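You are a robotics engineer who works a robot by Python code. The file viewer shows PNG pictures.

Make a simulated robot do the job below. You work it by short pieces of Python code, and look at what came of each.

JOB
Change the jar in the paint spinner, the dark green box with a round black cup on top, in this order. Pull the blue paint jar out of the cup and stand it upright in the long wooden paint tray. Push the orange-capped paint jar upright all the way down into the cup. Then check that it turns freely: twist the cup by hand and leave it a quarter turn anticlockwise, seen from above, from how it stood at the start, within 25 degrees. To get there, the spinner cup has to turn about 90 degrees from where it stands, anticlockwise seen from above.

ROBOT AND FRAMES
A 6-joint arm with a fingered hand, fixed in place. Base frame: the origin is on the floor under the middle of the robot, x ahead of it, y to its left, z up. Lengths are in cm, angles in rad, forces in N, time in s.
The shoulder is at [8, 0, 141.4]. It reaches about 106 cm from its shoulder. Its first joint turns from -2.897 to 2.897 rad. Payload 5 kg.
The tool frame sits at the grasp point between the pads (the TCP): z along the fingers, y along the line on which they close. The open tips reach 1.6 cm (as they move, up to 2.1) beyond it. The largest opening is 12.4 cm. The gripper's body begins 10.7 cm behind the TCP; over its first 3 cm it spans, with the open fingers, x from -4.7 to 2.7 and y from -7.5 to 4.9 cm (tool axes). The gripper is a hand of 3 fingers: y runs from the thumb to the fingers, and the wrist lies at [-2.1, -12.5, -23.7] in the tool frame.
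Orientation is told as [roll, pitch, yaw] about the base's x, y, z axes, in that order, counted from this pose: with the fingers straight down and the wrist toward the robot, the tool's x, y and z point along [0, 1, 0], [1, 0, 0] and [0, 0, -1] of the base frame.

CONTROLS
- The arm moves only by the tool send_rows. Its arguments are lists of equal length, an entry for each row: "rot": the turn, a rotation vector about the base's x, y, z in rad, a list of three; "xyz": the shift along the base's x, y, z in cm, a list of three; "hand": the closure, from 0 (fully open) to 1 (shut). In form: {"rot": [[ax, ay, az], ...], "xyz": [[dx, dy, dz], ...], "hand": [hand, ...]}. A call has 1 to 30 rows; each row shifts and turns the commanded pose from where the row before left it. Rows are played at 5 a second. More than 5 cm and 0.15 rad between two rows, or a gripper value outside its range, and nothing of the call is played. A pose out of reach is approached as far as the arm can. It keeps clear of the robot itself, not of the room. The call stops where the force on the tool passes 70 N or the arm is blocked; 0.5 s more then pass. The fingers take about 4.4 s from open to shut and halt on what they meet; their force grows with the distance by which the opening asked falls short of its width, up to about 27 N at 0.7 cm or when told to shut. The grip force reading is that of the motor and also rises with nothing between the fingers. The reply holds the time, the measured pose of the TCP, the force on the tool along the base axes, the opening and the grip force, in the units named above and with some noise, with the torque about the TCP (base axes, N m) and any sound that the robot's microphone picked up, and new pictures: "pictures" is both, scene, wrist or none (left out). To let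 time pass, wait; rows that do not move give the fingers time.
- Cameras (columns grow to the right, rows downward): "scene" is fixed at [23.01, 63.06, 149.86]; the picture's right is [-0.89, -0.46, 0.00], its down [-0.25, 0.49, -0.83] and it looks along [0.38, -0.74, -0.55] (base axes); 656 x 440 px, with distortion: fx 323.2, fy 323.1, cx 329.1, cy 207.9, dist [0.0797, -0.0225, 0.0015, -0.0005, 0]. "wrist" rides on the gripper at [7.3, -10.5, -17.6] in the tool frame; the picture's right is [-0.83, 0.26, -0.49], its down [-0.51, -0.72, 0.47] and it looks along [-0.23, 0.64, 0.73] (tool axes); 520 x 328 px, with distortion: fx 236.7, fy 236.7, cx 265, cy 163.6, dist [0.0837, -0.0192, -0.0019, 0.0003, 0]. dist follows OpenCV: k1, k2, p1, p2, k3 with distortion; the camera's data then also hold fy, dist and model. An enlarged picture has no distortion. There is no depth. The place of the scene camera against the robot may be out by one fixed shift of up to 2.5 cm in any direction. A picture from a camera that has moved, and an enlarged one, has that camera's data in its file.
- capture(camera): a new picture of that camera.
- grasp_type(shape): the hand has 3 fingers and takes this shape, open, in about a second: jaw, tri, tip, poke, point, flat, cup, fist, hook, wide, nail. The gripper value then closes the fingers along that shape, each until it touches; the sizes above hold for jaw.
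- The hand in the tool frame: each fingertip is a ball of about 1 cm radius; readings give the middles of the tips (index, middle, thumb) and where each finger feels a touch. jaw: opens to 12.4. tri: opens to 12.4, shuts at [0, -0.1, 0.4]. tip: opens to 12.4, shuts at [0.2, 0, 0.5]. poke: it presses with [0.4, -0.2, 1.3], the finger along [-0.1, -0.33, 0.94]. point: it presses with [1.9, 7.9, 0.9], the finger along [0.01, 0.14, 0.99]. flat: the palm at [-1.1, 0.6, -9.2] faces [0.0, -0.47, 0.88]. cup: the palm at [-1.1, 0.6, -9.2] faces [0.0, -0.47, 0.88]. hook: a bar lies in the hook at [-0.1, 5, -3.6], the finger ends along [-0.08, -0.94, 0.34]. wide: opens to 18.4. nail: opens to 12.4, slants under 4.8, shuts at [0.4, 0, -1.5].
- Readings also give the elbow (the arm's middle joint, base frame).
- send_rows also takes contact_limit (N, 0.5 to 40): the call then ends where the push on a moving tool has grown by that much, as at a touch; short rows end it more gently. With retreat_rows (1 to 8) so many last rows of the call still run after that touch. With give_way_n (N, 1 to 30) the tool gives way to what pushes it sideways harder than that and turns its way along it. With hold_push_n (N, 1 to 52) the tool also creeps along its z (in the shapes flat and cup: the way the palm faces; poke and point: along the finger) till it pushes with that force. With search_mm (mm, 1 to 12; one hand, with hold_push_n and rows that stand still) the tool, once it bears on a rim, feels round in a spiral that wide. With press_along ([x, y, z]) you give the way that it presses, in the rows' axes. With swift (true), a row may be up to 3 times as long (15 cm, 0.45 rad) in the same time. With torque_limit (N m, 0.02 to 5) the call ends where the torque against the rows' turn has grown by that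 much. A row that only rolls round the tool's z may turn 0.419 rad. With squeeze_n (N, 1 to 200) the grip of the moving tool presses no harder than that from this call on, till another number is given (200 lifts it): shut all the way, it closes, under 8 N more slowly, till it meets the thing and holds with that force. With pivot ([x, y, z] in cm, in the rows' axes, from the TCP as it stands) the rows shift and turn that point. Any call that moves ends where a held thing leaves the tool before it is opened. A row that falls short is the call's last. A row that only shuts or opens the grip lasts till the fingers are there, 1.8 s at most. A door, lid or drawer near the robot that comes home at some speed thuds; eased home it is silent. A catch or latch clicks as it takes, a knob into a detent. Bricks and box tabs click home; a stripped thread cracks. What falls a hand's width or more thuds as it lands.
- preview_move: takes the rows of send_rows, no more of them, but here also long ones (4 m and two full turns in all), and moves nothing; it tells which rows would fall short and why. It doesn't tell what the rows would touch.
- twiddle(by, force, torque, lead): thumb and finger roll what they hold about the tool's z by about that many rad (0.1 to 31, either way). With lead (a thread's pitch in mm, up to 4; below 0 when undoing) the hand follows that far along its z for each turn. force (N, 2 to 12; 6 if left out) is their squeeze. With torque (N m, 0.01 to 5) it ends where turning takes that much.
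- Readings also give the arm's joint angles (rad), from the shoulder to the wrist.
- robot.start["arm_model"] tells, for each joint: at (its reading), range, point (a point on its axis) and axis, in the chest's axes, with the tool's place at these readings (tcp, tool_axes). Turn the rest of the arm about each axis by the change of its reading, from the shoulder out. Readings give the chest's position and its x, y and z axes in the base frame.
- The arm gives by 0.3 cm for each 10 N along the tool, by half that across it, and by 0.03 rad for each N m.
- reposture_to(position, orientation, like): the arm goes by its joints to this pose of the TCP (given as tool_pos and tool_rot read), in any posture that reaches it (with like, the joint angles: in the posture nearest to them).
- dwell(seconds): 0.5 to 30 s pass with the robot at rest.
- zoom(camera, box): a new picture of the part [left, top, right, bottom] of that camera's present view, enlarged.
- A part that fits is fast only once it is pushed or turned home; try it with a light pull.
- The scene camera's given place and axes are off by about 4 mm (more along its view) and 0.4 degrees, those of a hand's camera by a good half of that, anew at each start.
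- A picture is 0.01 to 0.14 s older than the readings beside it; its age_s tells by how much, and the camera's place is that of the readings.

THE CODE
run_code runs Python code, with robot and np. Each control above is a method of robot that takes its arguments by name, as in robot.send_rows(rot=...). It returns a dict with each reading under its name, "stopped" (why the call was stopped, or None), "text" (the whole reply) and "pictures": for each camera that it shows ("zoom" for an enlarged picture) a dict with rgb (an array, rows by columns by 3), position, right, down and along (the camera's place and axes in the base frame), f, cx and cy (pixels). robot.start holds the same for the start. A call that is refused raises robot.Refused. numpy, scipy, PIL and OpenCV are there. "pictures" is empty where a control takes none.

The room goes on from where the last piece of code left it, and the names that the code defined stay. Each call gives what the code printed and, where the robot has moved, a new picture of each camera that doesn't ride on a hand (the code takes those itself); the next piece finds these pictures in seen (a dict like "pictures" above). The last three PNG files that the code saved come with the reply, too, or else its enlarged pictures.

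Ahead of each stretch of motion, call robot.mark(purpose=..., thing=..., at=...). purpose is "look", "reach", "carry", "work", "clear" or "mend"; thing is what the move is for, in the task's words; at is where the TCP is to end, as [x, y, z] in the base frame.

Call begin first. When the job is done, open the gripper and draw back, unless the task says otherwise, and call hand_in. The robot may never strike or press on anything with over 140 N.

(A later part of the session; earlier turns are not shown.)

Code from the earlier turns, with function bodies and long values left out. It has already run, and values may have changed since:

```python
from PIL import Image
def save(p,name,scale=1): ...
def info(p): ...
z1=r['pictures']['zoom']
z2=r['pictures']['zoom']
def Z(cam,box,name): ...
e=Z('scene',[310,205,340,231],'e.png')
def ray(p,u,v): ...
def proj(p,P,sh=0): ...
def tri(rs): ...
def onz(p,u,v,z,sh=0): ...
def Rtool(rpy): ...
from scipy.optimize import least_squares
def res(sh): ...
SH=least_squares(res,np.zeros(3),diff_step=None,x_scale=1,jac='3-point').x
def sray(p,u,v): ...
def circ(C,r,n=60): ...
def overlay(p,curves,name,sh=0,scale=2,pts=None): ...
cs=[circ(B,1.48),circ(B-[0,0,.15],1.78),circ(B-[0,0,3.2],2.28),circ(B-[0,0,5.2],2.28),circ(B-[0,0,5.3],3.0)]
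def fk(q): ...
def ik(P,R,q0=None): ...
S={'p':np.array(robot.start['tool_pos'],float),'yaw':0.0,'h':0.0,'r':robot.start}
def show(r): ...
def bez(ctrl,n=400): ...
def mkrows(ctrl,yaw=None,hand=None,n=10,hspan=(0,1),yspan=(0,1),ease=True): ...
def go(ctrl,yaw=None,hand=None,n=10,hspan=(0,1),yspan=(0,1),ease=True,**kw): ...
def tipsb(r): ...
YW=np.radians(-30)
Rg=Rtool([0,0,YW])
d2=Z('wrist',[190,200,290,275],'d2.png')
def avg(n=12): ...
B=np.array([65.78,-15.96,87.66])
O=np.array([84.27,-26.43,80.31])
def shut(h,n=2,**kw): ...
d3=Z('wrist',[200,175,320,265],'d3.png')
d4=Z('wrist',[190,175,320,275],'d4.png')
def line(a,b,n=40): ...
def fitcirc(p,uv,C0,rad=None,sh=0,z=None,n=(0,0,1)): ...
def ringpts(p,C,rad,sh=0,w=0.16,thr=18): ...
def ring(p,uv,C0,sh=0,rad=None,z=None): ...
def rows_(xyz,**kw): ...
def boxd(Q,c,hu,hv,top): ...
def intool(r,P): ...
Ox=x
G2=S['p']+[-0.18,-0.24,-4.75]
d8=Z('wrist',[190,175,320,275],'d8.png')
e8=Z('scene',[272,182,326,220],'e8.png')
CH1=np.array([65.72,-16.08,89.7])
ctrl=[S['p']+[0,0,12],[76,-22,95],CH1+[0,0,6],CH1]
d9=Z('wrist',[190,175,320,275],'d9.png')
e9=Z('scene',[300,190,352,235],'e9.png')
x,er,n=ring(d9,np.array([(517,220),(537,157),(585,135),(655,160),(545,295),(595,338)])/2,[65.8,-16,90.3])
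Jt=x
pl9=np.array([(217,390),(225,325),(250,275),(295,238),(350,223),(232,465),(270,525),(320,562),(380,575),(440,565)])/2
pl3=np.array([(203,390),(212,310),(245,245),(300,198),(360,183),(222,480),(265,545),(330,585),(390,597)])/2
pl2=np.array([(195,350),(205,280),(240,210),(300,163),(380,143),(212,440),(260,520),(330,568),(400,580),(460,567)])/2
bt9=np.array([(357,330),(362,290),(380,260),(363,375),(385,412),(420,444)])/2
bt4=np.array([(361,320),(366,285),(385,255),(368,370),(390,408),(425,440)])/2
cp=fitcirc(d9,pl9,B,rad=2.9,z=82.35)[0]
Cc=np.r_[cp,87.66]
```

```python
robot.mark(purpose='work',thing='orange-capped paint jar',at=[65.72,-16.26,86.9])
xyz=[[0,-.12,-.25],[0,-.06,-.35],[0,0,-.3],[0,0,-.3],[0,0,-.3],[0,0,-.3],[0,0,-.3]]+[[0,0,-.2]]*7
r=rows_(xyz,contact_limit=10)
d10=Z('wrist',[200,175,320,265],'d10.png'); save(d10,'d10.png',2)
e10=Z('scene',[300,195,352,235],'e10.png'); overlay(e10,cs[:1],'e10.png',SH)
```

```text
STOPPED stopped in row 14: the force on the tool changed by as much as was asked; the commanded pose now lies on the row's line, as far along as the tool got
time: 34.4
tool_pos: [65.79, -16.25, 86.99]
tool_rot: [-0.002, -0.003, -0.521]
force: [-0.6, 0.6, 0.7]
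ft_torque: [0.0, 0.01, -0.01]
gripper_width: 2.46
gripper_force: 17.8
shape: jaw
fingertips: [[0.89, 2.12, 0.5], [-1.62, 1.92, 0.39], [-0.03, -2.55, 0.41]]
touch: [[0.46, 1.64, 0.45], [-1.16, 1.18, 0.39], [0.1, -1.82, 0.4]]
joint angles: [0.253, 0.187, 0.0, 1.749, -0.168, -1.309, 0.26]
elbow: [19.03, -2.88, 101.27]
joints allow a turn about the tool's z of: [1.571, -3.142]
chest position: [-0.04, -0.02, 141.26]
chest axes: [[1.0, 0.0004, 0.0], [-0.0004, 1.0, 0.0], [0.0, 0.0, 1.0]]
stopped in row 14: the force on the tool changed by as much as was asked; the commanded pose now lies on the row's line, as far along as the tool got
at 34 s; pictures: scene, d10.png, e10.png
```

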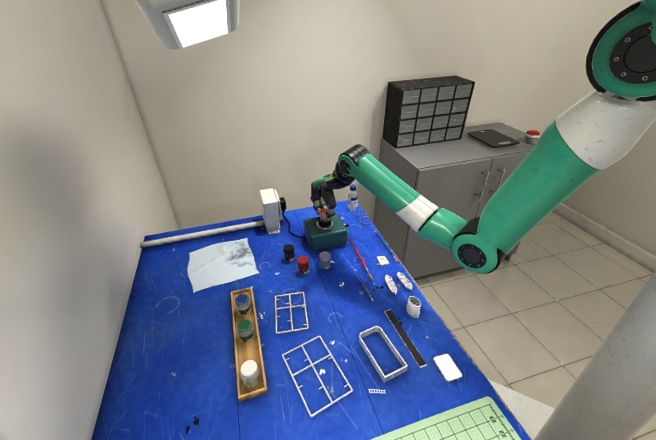

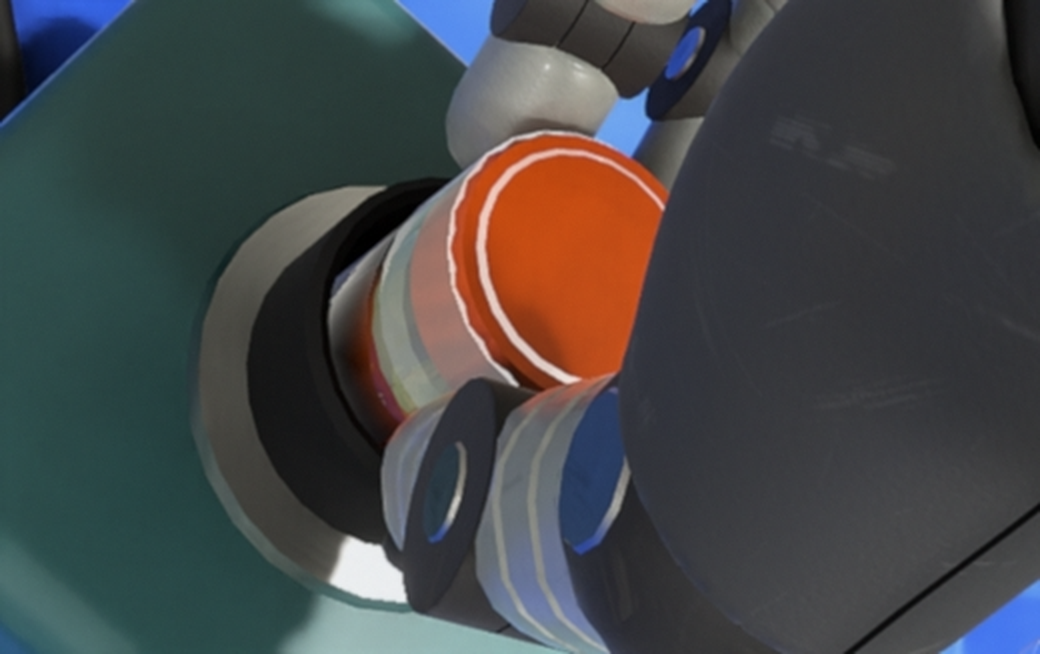

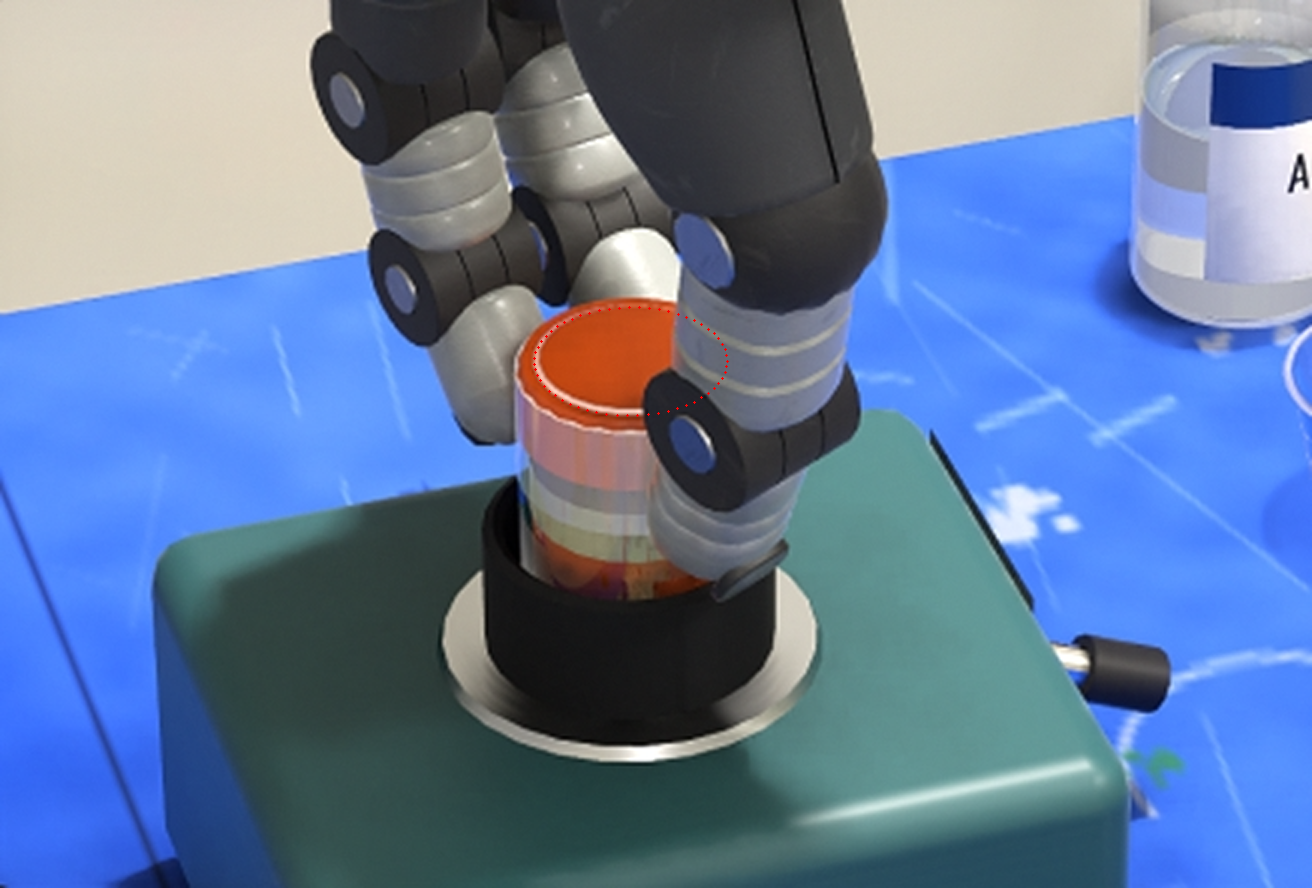

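```python
GC=S['p']+[0,0,-2.5]
robot.mark(purpose='reach',thing='spinner cup',at=GC.tolist())
r=shut(0.45,n=1)
d11=Z('wrist',[200,175,320,265],'d11.png'); save(d11,'d11.png',2)
e11=Z('scene',[306,200,346,232],'e11.png')
r=go([GC],n=5,contact_limit=4)
d12=Z('wrist',[200,160,320,265],'d12.png'); save(d12,'d12.png',2)
e12=Z('scene',[306,200,346,232],'e12.png'); save(e12,'e12.png',2)
```

```text
time: 36.0
tool_pos: [65.73, -16.23, 86.96]
tool_rot: [-0.002, -0.003, -0.521]
force: [-0.4, 0.2, 0.2]
mean force: [0.08, -0.23, 0.85]
ft_torque: [0.04, 0.0, -0.03]
gripper_width: 6.53
gripper_force: 0.1
shape: jaw
fingertips: [[0.86, 4.44, 0.5], [-1.53, 4.47, 0.57], [0.03, -4.46, 0.42]]
joint angles: [0.253, 0.185, 0.0, 1.749, -0.168, -1.307, 0.26]
elbow: [19.03, -2.88, 101.27]
joints allow a turn about the tool's z of: [1.571, -3.142]
chest position: [-0.04, -0.02, 141.26]
chest axes: [[1.0, 0.0004, 0.0], [-0.0004, 1.0, 0.0], [0.0, 0.0, 1.0]]
time: 37.5
tool_pos: [65.79, -16.22, 84.33]
tool_rot: [-0.003, -0.002, -0.521]
force: [0.4, -0.2, 0.6]
ft_torque: [-0.01, 0.0, 0.03]
gripper_width: 6.53
gripper_force: 0.0
shape: jaw
fingertips: [[0.86, 4.44, 0.5], [-1.53, 4.47, 0.57], [0.03, -4.46, 0.42]]
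joint angles: [0.253, 0.171, 0.0, 1.695, -0.171, -1.241, 0.272]
elbow: [18.82, -2.75, 101.09]
joints allow a turn about the tool's z of: [1.92, -2.618]
chest position: [-0.04, -0.02, 141.26]
chest axes: [[1.0, 0.0004, 0.0], [-0.0004, 1.0, 0.0], [0.0, 0.0, 1.0]]
at 38 s; pictures: scene, e11.png, d12.png, e12.png
```

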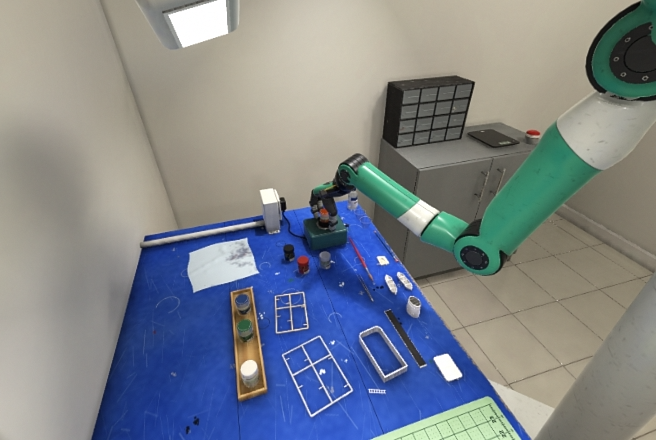

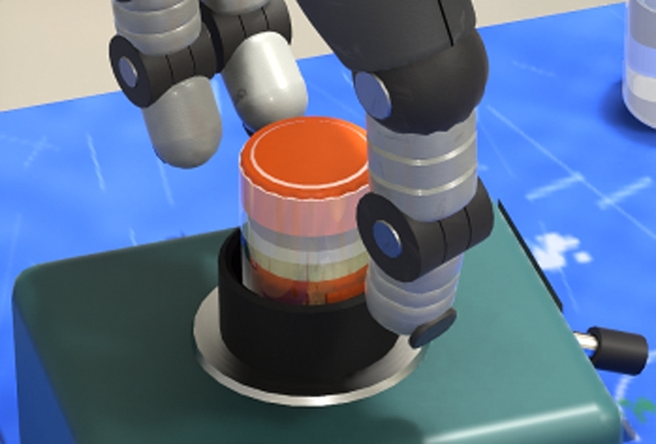

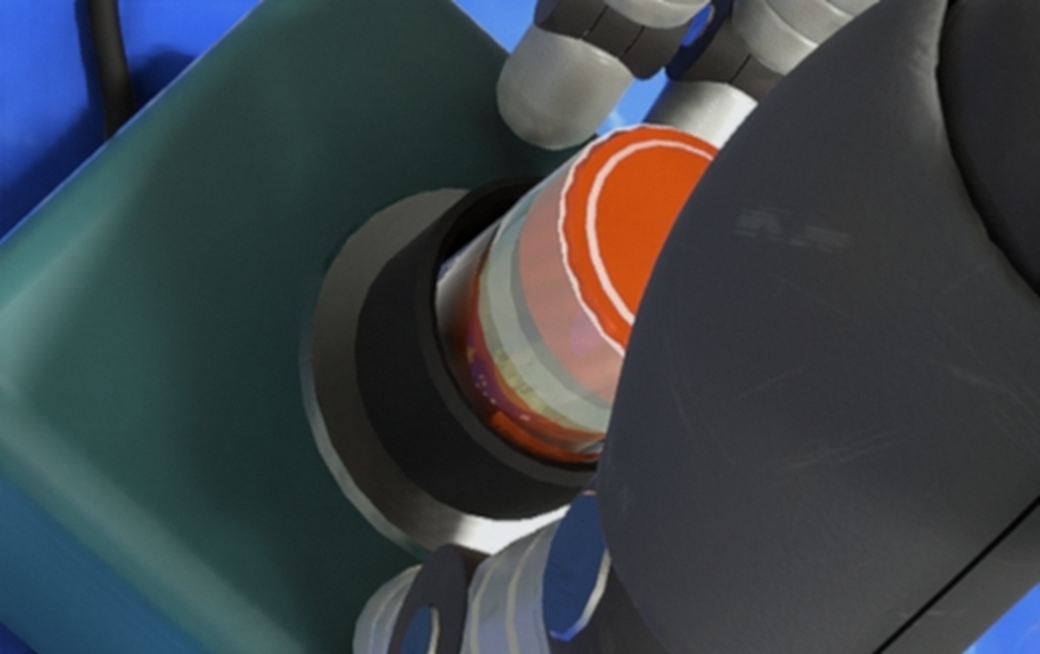

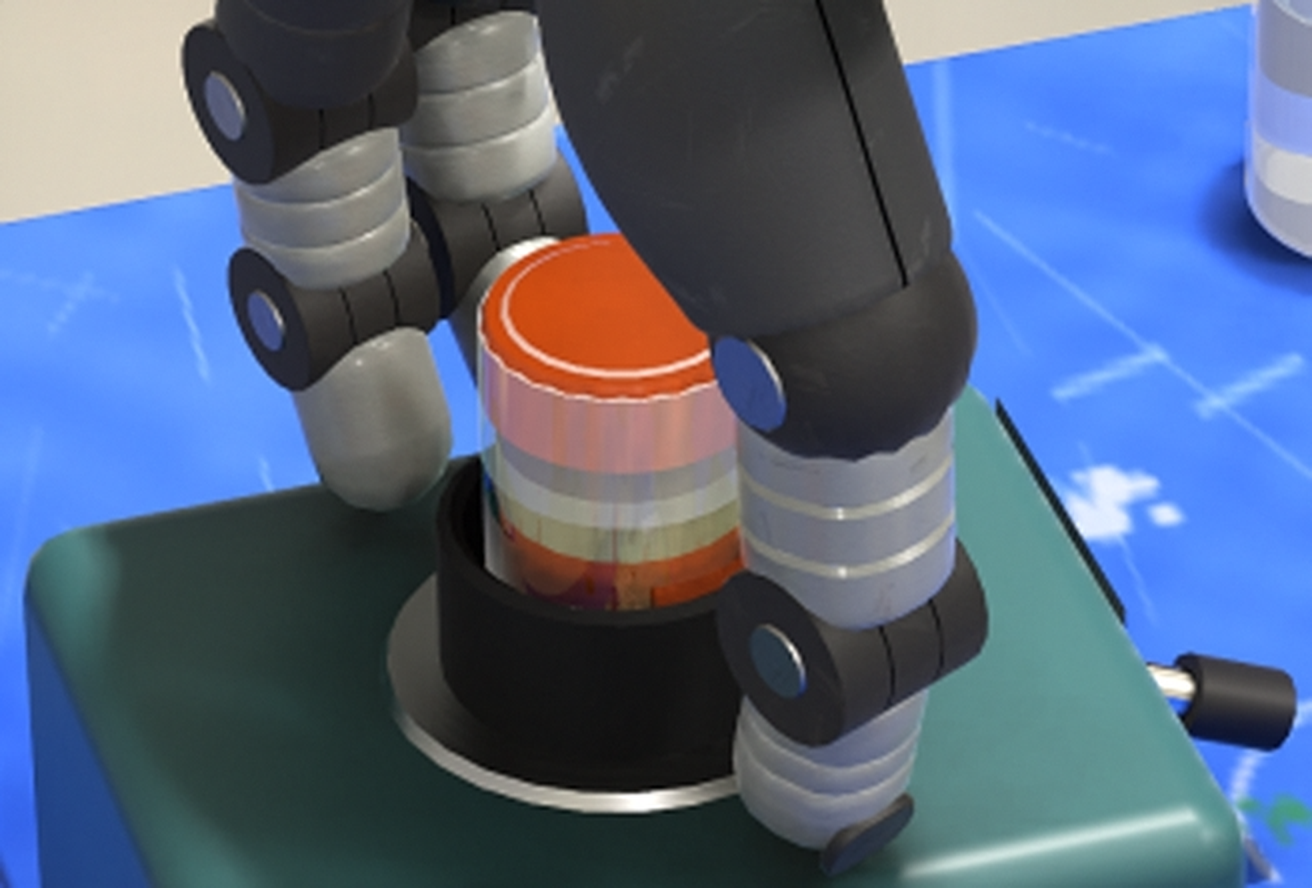

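```python
r=shut(1.0,n=3,squeeze_n=12)
d13=Z('wrist',[200,160,320,265],'d13.png'); save(d13,'d13.png',2)
e13=Z('scene',[306,200,346,232],'e13.png'); save(e13,'e13.png',2)
T=np.array(r['fingertips'])[:,:2]
print(least_squares(lambda x:np.linalg.norm(T-x[:2],axis=1)-x[2],[0,0,3]).x)
n=16; t=np.linspace(0,1,n+1); s_=(1-np.cos(np.pi*t))/2
print(robot.preview_move(xyz=[[0,0,0]]*12,rot=[[0,0,np.pi/24]]*12,hand=[1]*12)['text'])
```

```text
time: 39.7
tool_pos: [65.79, -16.22, 84.34]
tool_rot: [-0.002, -0.002, -0.521]
force: [-0.9, 1.3, -0.9]
mean force: [0.08, -0.18, 0.2]
ft_torque: [0.02, 0.05, -0.02]
gripper_width: 3.7
gripper_force: 8.5
shape: jaw
fingertips: [[0.87, 2.77, 0.52], [-1.6, 2.45, 0.45], [0.02, -3.06, 0.2]]
touch: [[0.49, 2.21, 0.53], [-1.1, 1.84, 0.56], [-0.16, -2.22, 0.36]]
joint angles: [0.253, 0.171, 0.0, 1.695, -0.171, -1.241, 0.272]
elbow: [18.32, -2.89, 101.13]
joints allow a turn about the tool's z of: [1.92, -2.618]
chest position: [-0.04, -0.02, 141.26]
chest axes: [[1.0, 0.0004, 0.0], [-0.0004, 1.0, 0.0], [0.0, 0.0, 1.0]]
[-0.017 -0.078  2.983]
every row is in reach
fingertips at the last pose, as now bent (base frame): [[66.3, -13.4, 84.0], [68.4, -14.9, 84.0], [64.2, -18.8, 84.2]]
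at 40 s; pictures: scene, d13.png, e13.png
```

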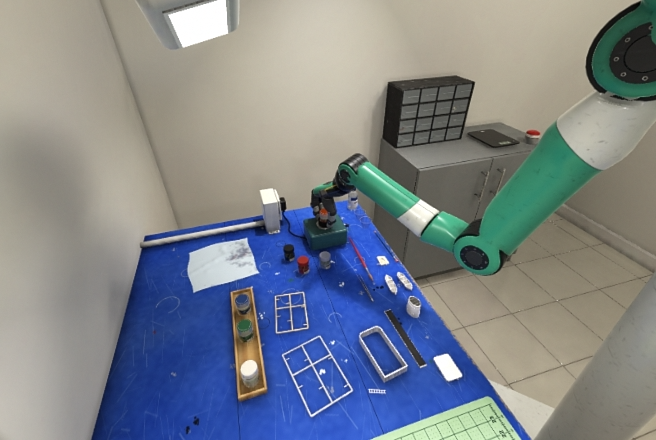

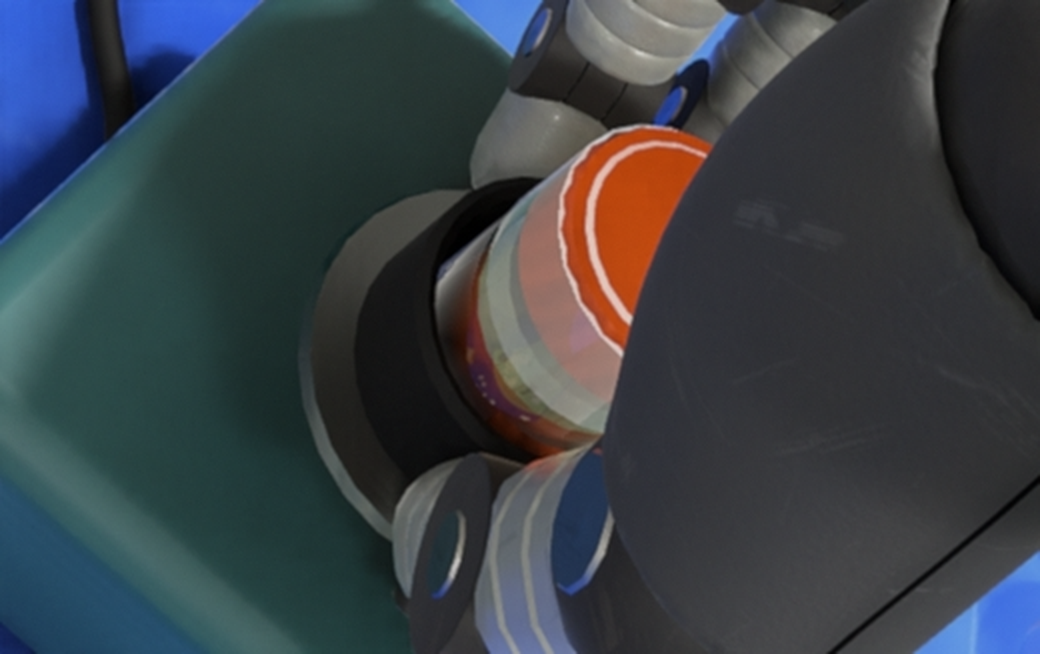

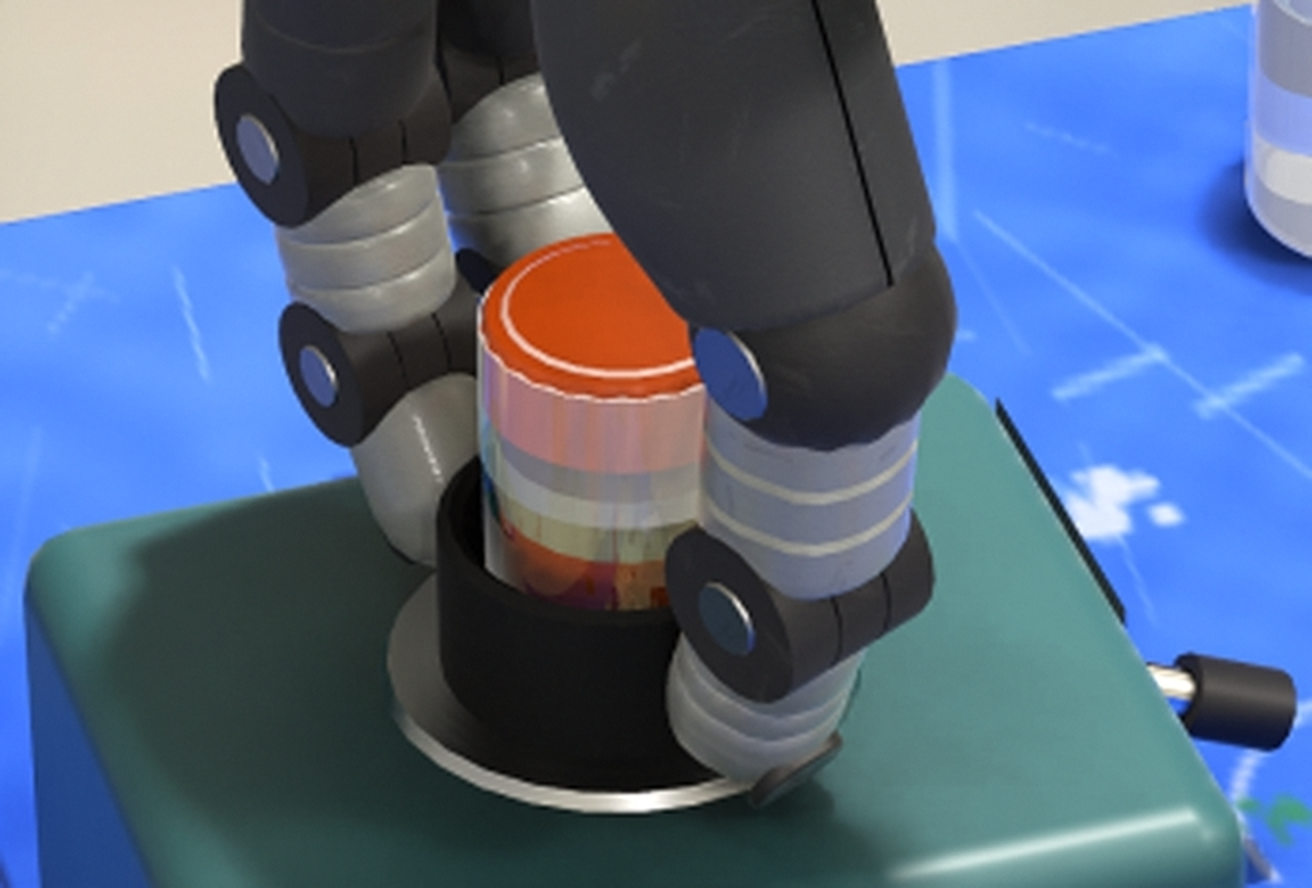

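```python
robot.mark(purpose='work',thing='spinner cup',at=[65.8,-16.2,84.4])
r=go([S['p']+[0,0,0.05]],yaw=YW+np.pi/2,n=20,torque_limit=0.6,contact_limit=15,pivot=(Rg@np.array([-.08,-.06,0])).tolist())
d14=Z('wrist',[200,160,320,265],'d14.png'); save(d14,'d14.png',2)
e14=Z('scene',[306,200,346,232],'e14.png'); save(e14,'e14.png',2)
```

```text
time: 44.0
tool_pos: [65.74, -16.28, 84.52]
tool_rot: [-0.003, 0.0, 1.051]
force: [2.8, -4.3, -0.4]
ft_torque: [-0.1, 0.03, -0.02]
gripper_width: 3.37
gripper_force: 11.5
shape: jaw
fingertips: [[0.87, 2.77, 0.52], [-1.6, 2.45, 0.45], [-0.04, -3.09, 0.44]]
touch: [[0.52, 2.04, 0.52], [-1.17, 1.76, 0.41], [-0.1, -2.18, 0.39]]
joint angles: [0.485, 0.497, 0.0, 1.22, 0.649, -1.663, -1.456]
elbow: [28.47, -10.93, 106.78]
joints allow a turn about the tool's z of: [3.316, -1.222]
chest position: [-0.02, -0.04, 141.26]
chest axes: [[1.0, 0.0004, -0.0002], [-0.0004, 1.0, 0.0001], [0.0002, -0.0001, 1.0]]
at 44 s; pictures: scene, d14.png, e14.png
```

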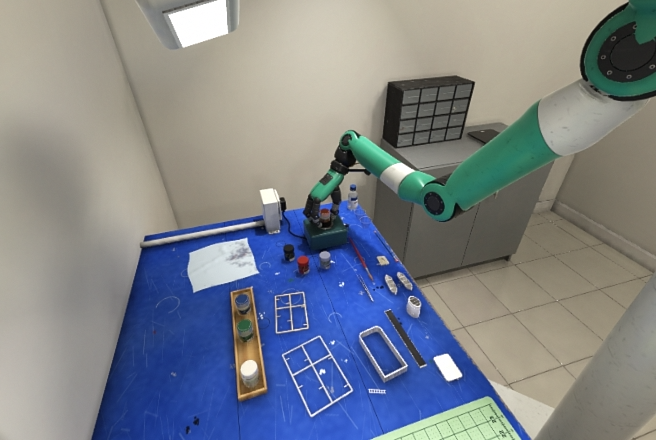

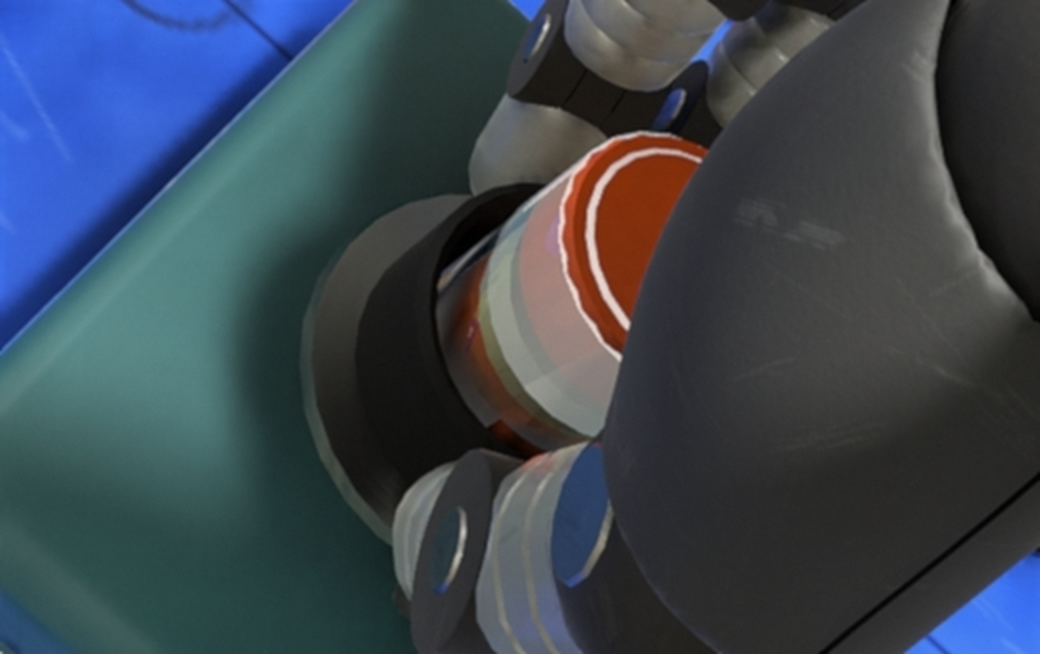

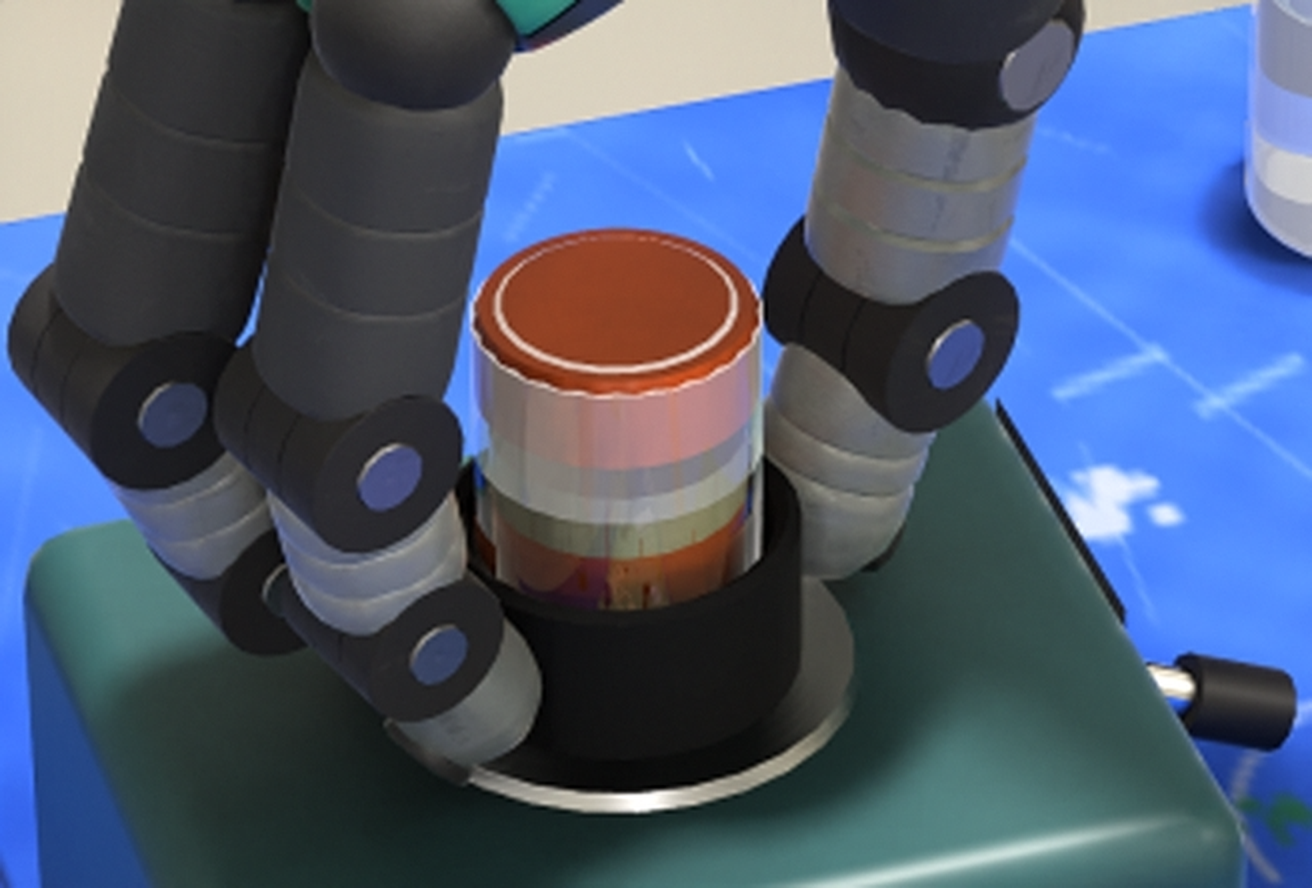

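```python
robot.mark(purpose='clear',thing='spinner cup',at=S['p'].tolist())
r=shut(0.38,n=1)
d15=Z('wrist',[200,160,320,265],'d15.png'); save(d15,'d15.png',2)
e15=Z('scene',[306,200,346,232],'e15.png'); overlay(e15,cs[:1],'e15.png',SH)
```

```text
time: 46.5
tool_pos: [65.79, -16.31, 84.48]
tool_rot: [-0.004, 0.0, 1.054]
force: [-0.4, 0.4, -0.3]
mean force: [0.07, -0.21, 0.13]
ft_torque: [0.01, 0.02, 0.02]
gripper_width: 7.53
gripper_force: 0.1
shape: jaw
fingertips: [[0.9, 4.76, 0.49], [-1.64, 4.8, 0.45], [-0.03, -4.94, 0.38]]
joint angles: [0.485, 0.499, 0.0, 1.216, 0.648, -1.662, -1.461]
elbow: [28.7, -10.87, 106.77]
joints allow a turn about the tool's z of: [3.491, -1.047]
chest position: [-0.04, -0.02, 141.26]
chest axes: [[1.0, 0.0004, 0.0], [-0.0004, 1.0, 0.0], [0.0, 0.0, 1.0]]
at 46 s; pictures: scene, d15.png, e15.png
```

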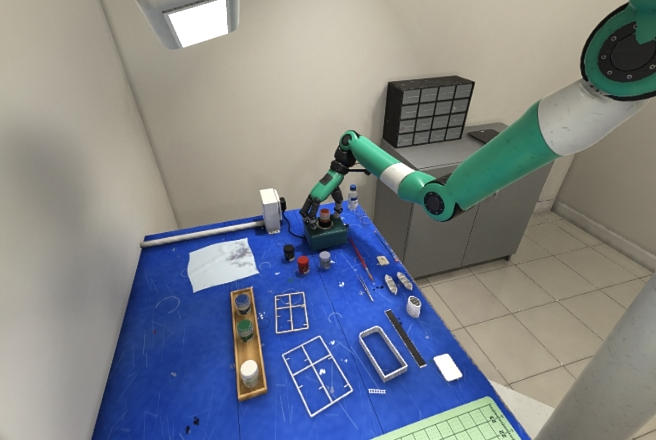

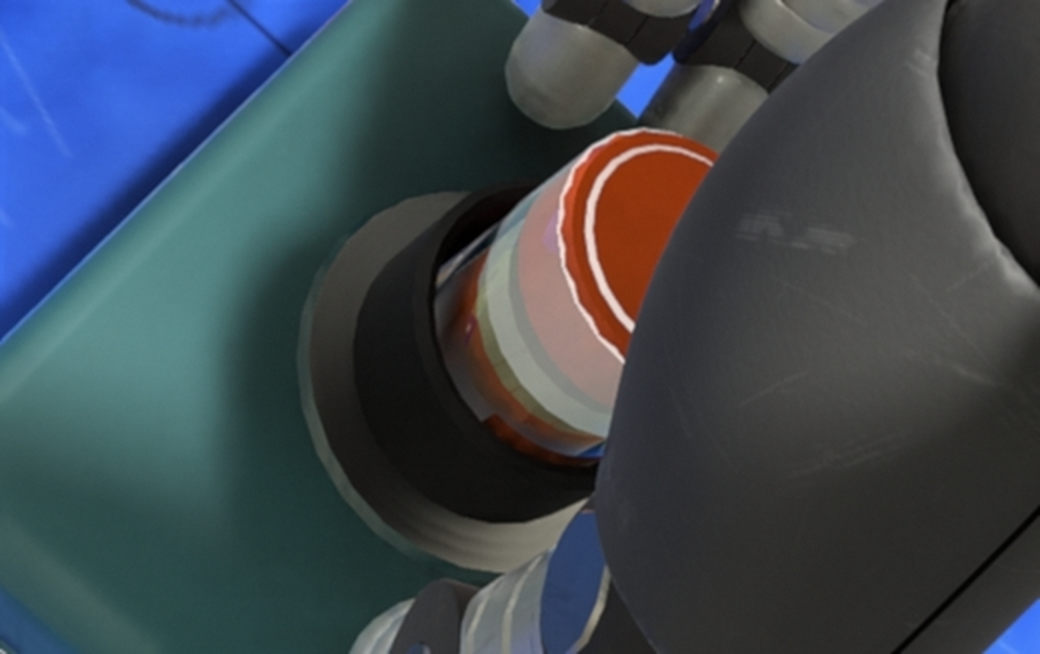

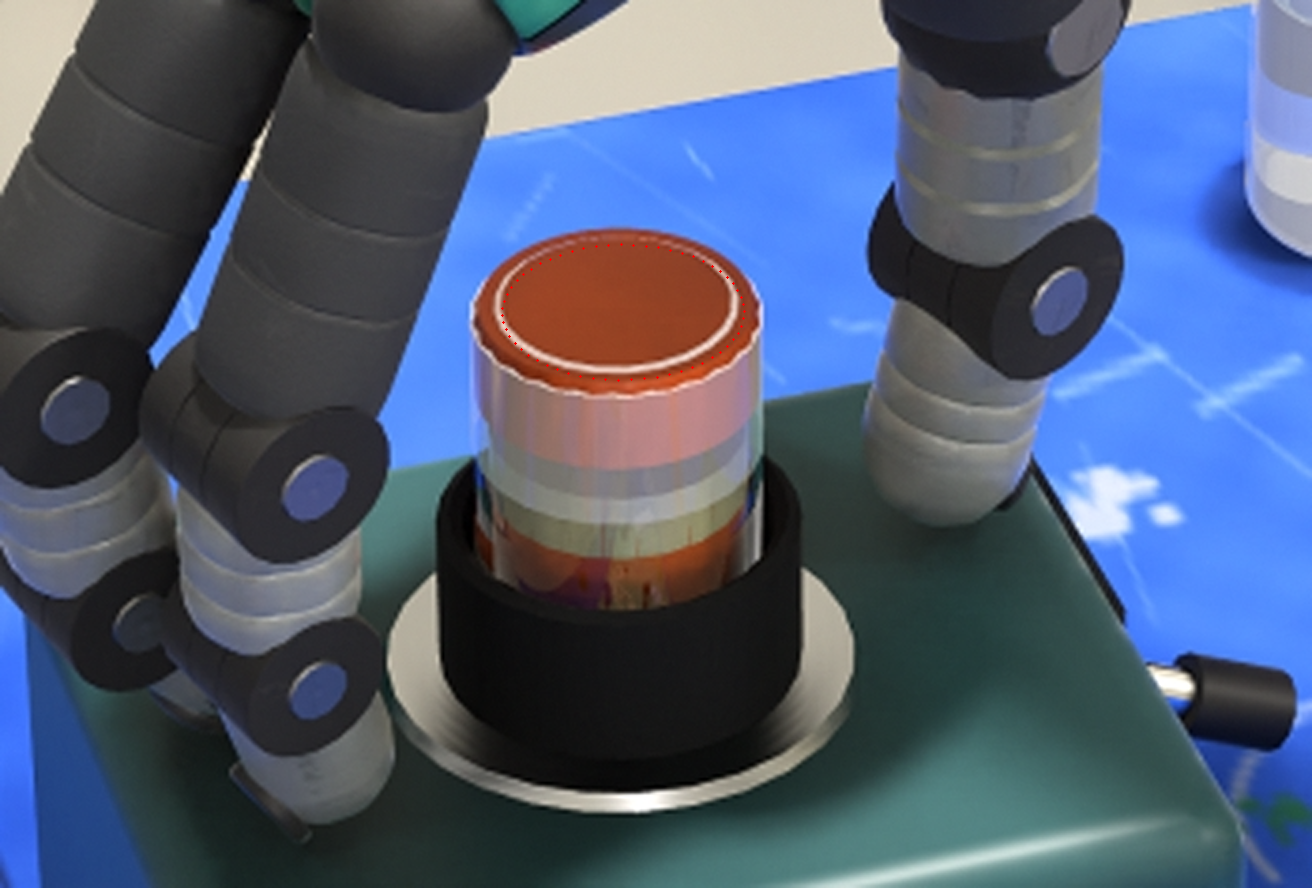

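```python
E=np.array([62.5,-22,104.0]); ctrl=[S['p']+[0,0,10],S['p']+[0,0,15],E]
rows,P,Y,H=mkrows(ctrl,np.radians(20),0.0,n=12,yspan=(0.25,1),hspan=(0.1,1))
print(robot.preview_move(**rows)['text'],np.abs(rows['rot']).max())
robot.mark(purpose='clear',thing='spinner cup',at=E.tolist())
r=go(ctrl,np.radians(20),0.0,n=12,yspan=(0.25,1),hspan=(0.1,1))
zf=Z('scene',[255,175,385,285],'zf.png'); zt=Z('scene',[180,270,360,420],'zt.png')
Image.fromarray(np.vstack([np.hstack([z1['rgb'],zf['rgb']]),np.hstack([z2['rgb'],zt['rgb']])])).save('cmp.png')
ef=Z('scene',[310,205,340,231],'ef.png'); Image.fromarray(np.hstack([e['rgb'],ef['rgb']])).save('ef.png')
wf=robot.capture(camera='wrist')['pictures']['wrist']; u_,v_=proj(wf,B-[0,0,2])[0]
df=Z('wrist',[int(u_-35),int(v_-28),int(u_+35),int(min(327,v_+28))],'df.png'); save(df,'df.png',2)
for p,uv,rp in((d12,(495,411),[(592,220),(610,165),(660,143),(605,285),(630,320)]),(d15,(492,414),[(590,222),(608,168),(660,147),(603,287),(630,325)])):
    x,er,n=ring(p,np.array(rp)/2,B); o,dd=ray(p,uv[0]/2,uv[1]/2)
    w=(o-x)[:2]; A=dd[:2]@dd[:2]; Bq=w@dd[:2]; t=(-Bq-np.sqrt(Bq**2-A*(w@w-1.8**2)))/A; Q=o+t*dd-x
    print(x,'label edge azimuth',np.degrees(np.arctan2(Q[1],Q[0]))%360,Q[2])
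```

```text
every row is in reach
fingertips at the last pose, as now bent (base frame): [[66.5, -19.4, 103.4], [67.4, -21.8, 103.4], [57.7, -23.6, 103.6]] 0.12045985343751187
time: 49.2
tool_pos: [62.27, -21.91, 103.9]
tool_rot: [0.002, 0.002, 0.349]
force: [-0.2, 0.2, 0.4]
ft_torque: [0.0, 0.0, -0.01]
gripper_width: 12.15
gripper_force: 0.1
shape: jaw
fingertips: [[0.78, 7.13, 0.46], [-1.59, 7.07, 0.52], [0.01, -7.24, 0.12]]
joint angles: [0.578, 0.454, 0.0, 1.855, 0.524, -1.845, -0.66]
elbow: [26.2, -12.12, 105.6]
joints allow a turn about the tool's z of: [1.745, -0.524]
chest position: [-0.04, -0.04, 141.26]
chest axes: [[1.0, 0.0004, 0.0], [-0.0004, 1.0, 0.0001], [0.0, -0.0001, 1.0]]
[ 65.898 -16.246  87.73 ] label edge azimuth 129.31041586224165 -3.0159204350733972
[ 65.807 -16.332  87.838] label edge azimuth 218.936041394437 -3.0123940557419076
at 49 s; pictures: scene, cmp.png, ef.png, df.png
```

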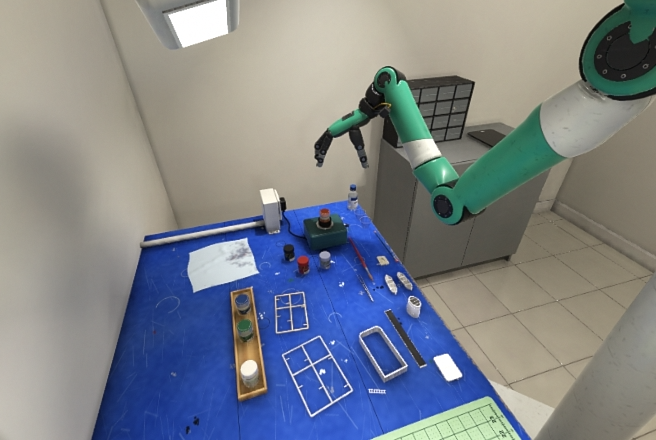

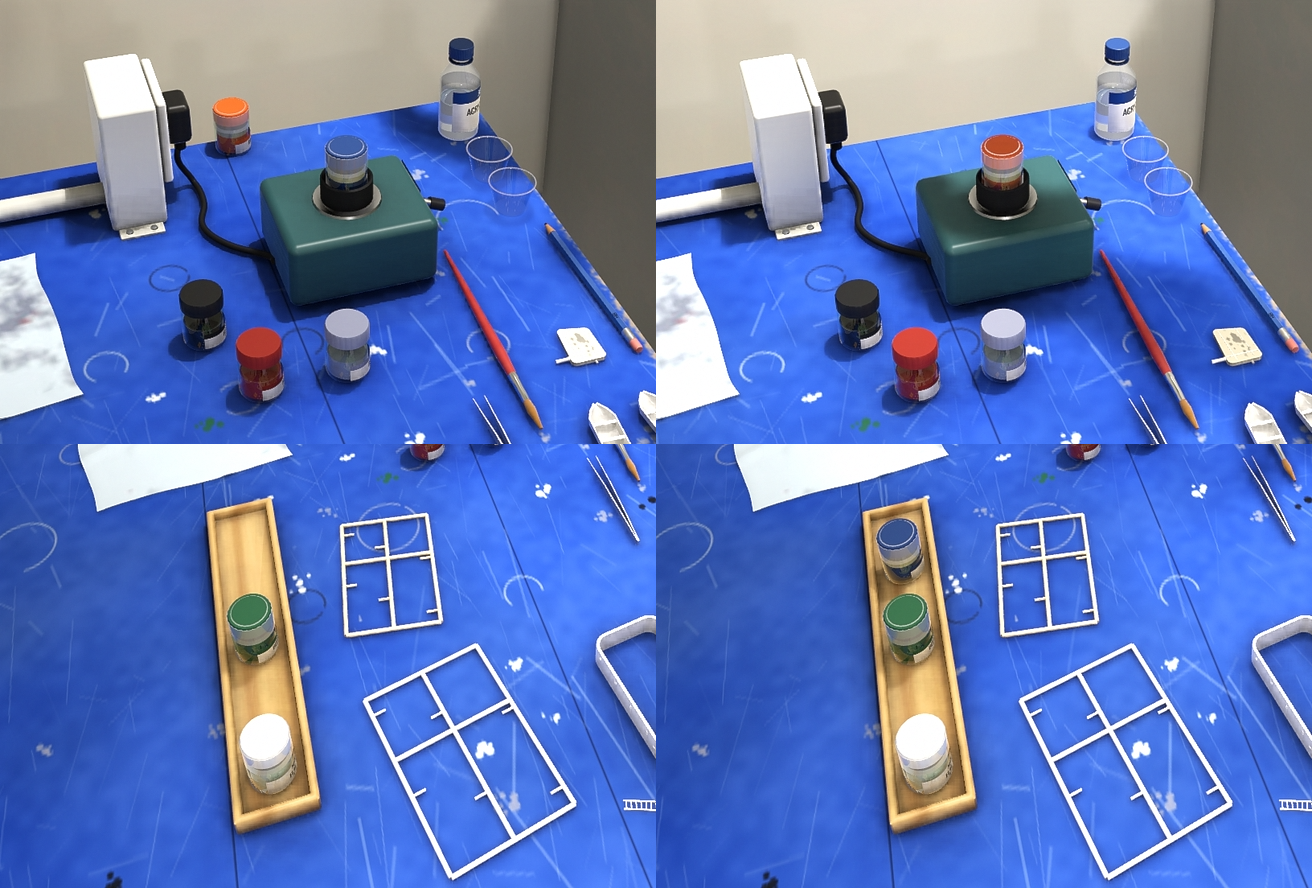

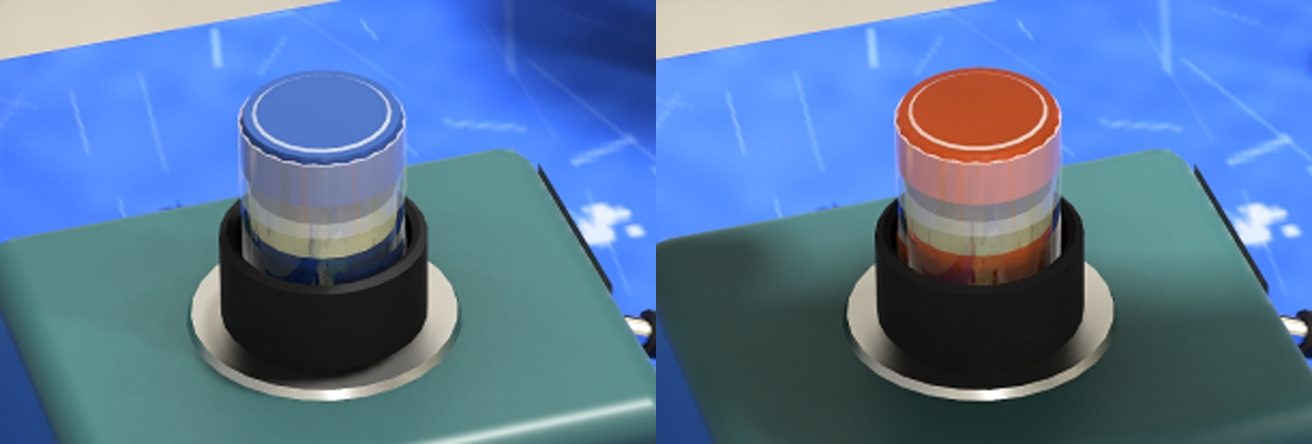

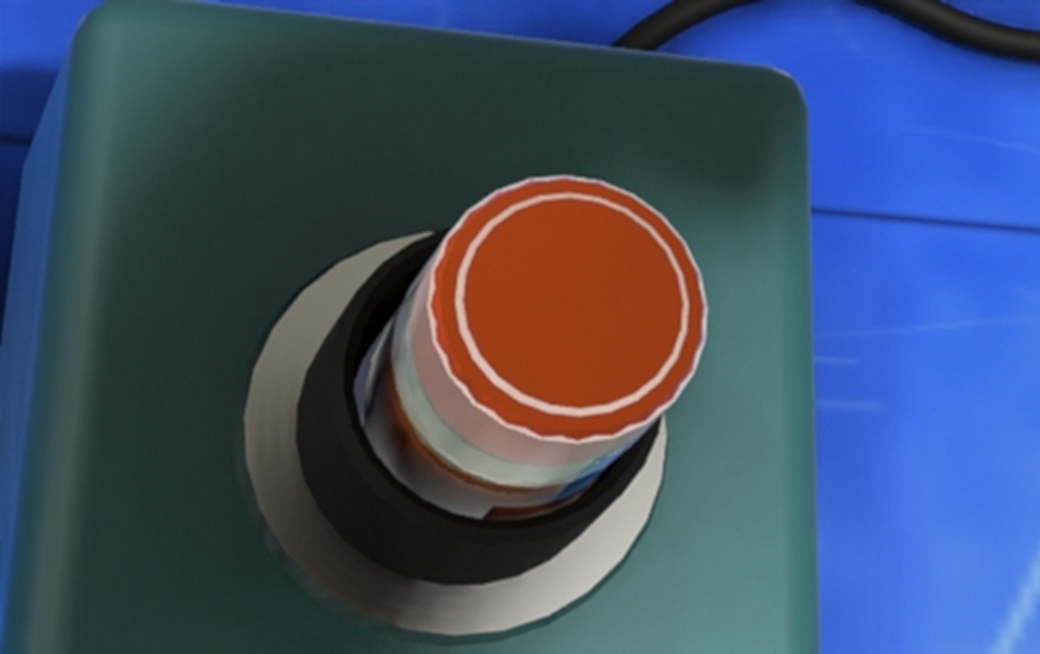

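Request:
hand_in()

```text
Handed in.
```

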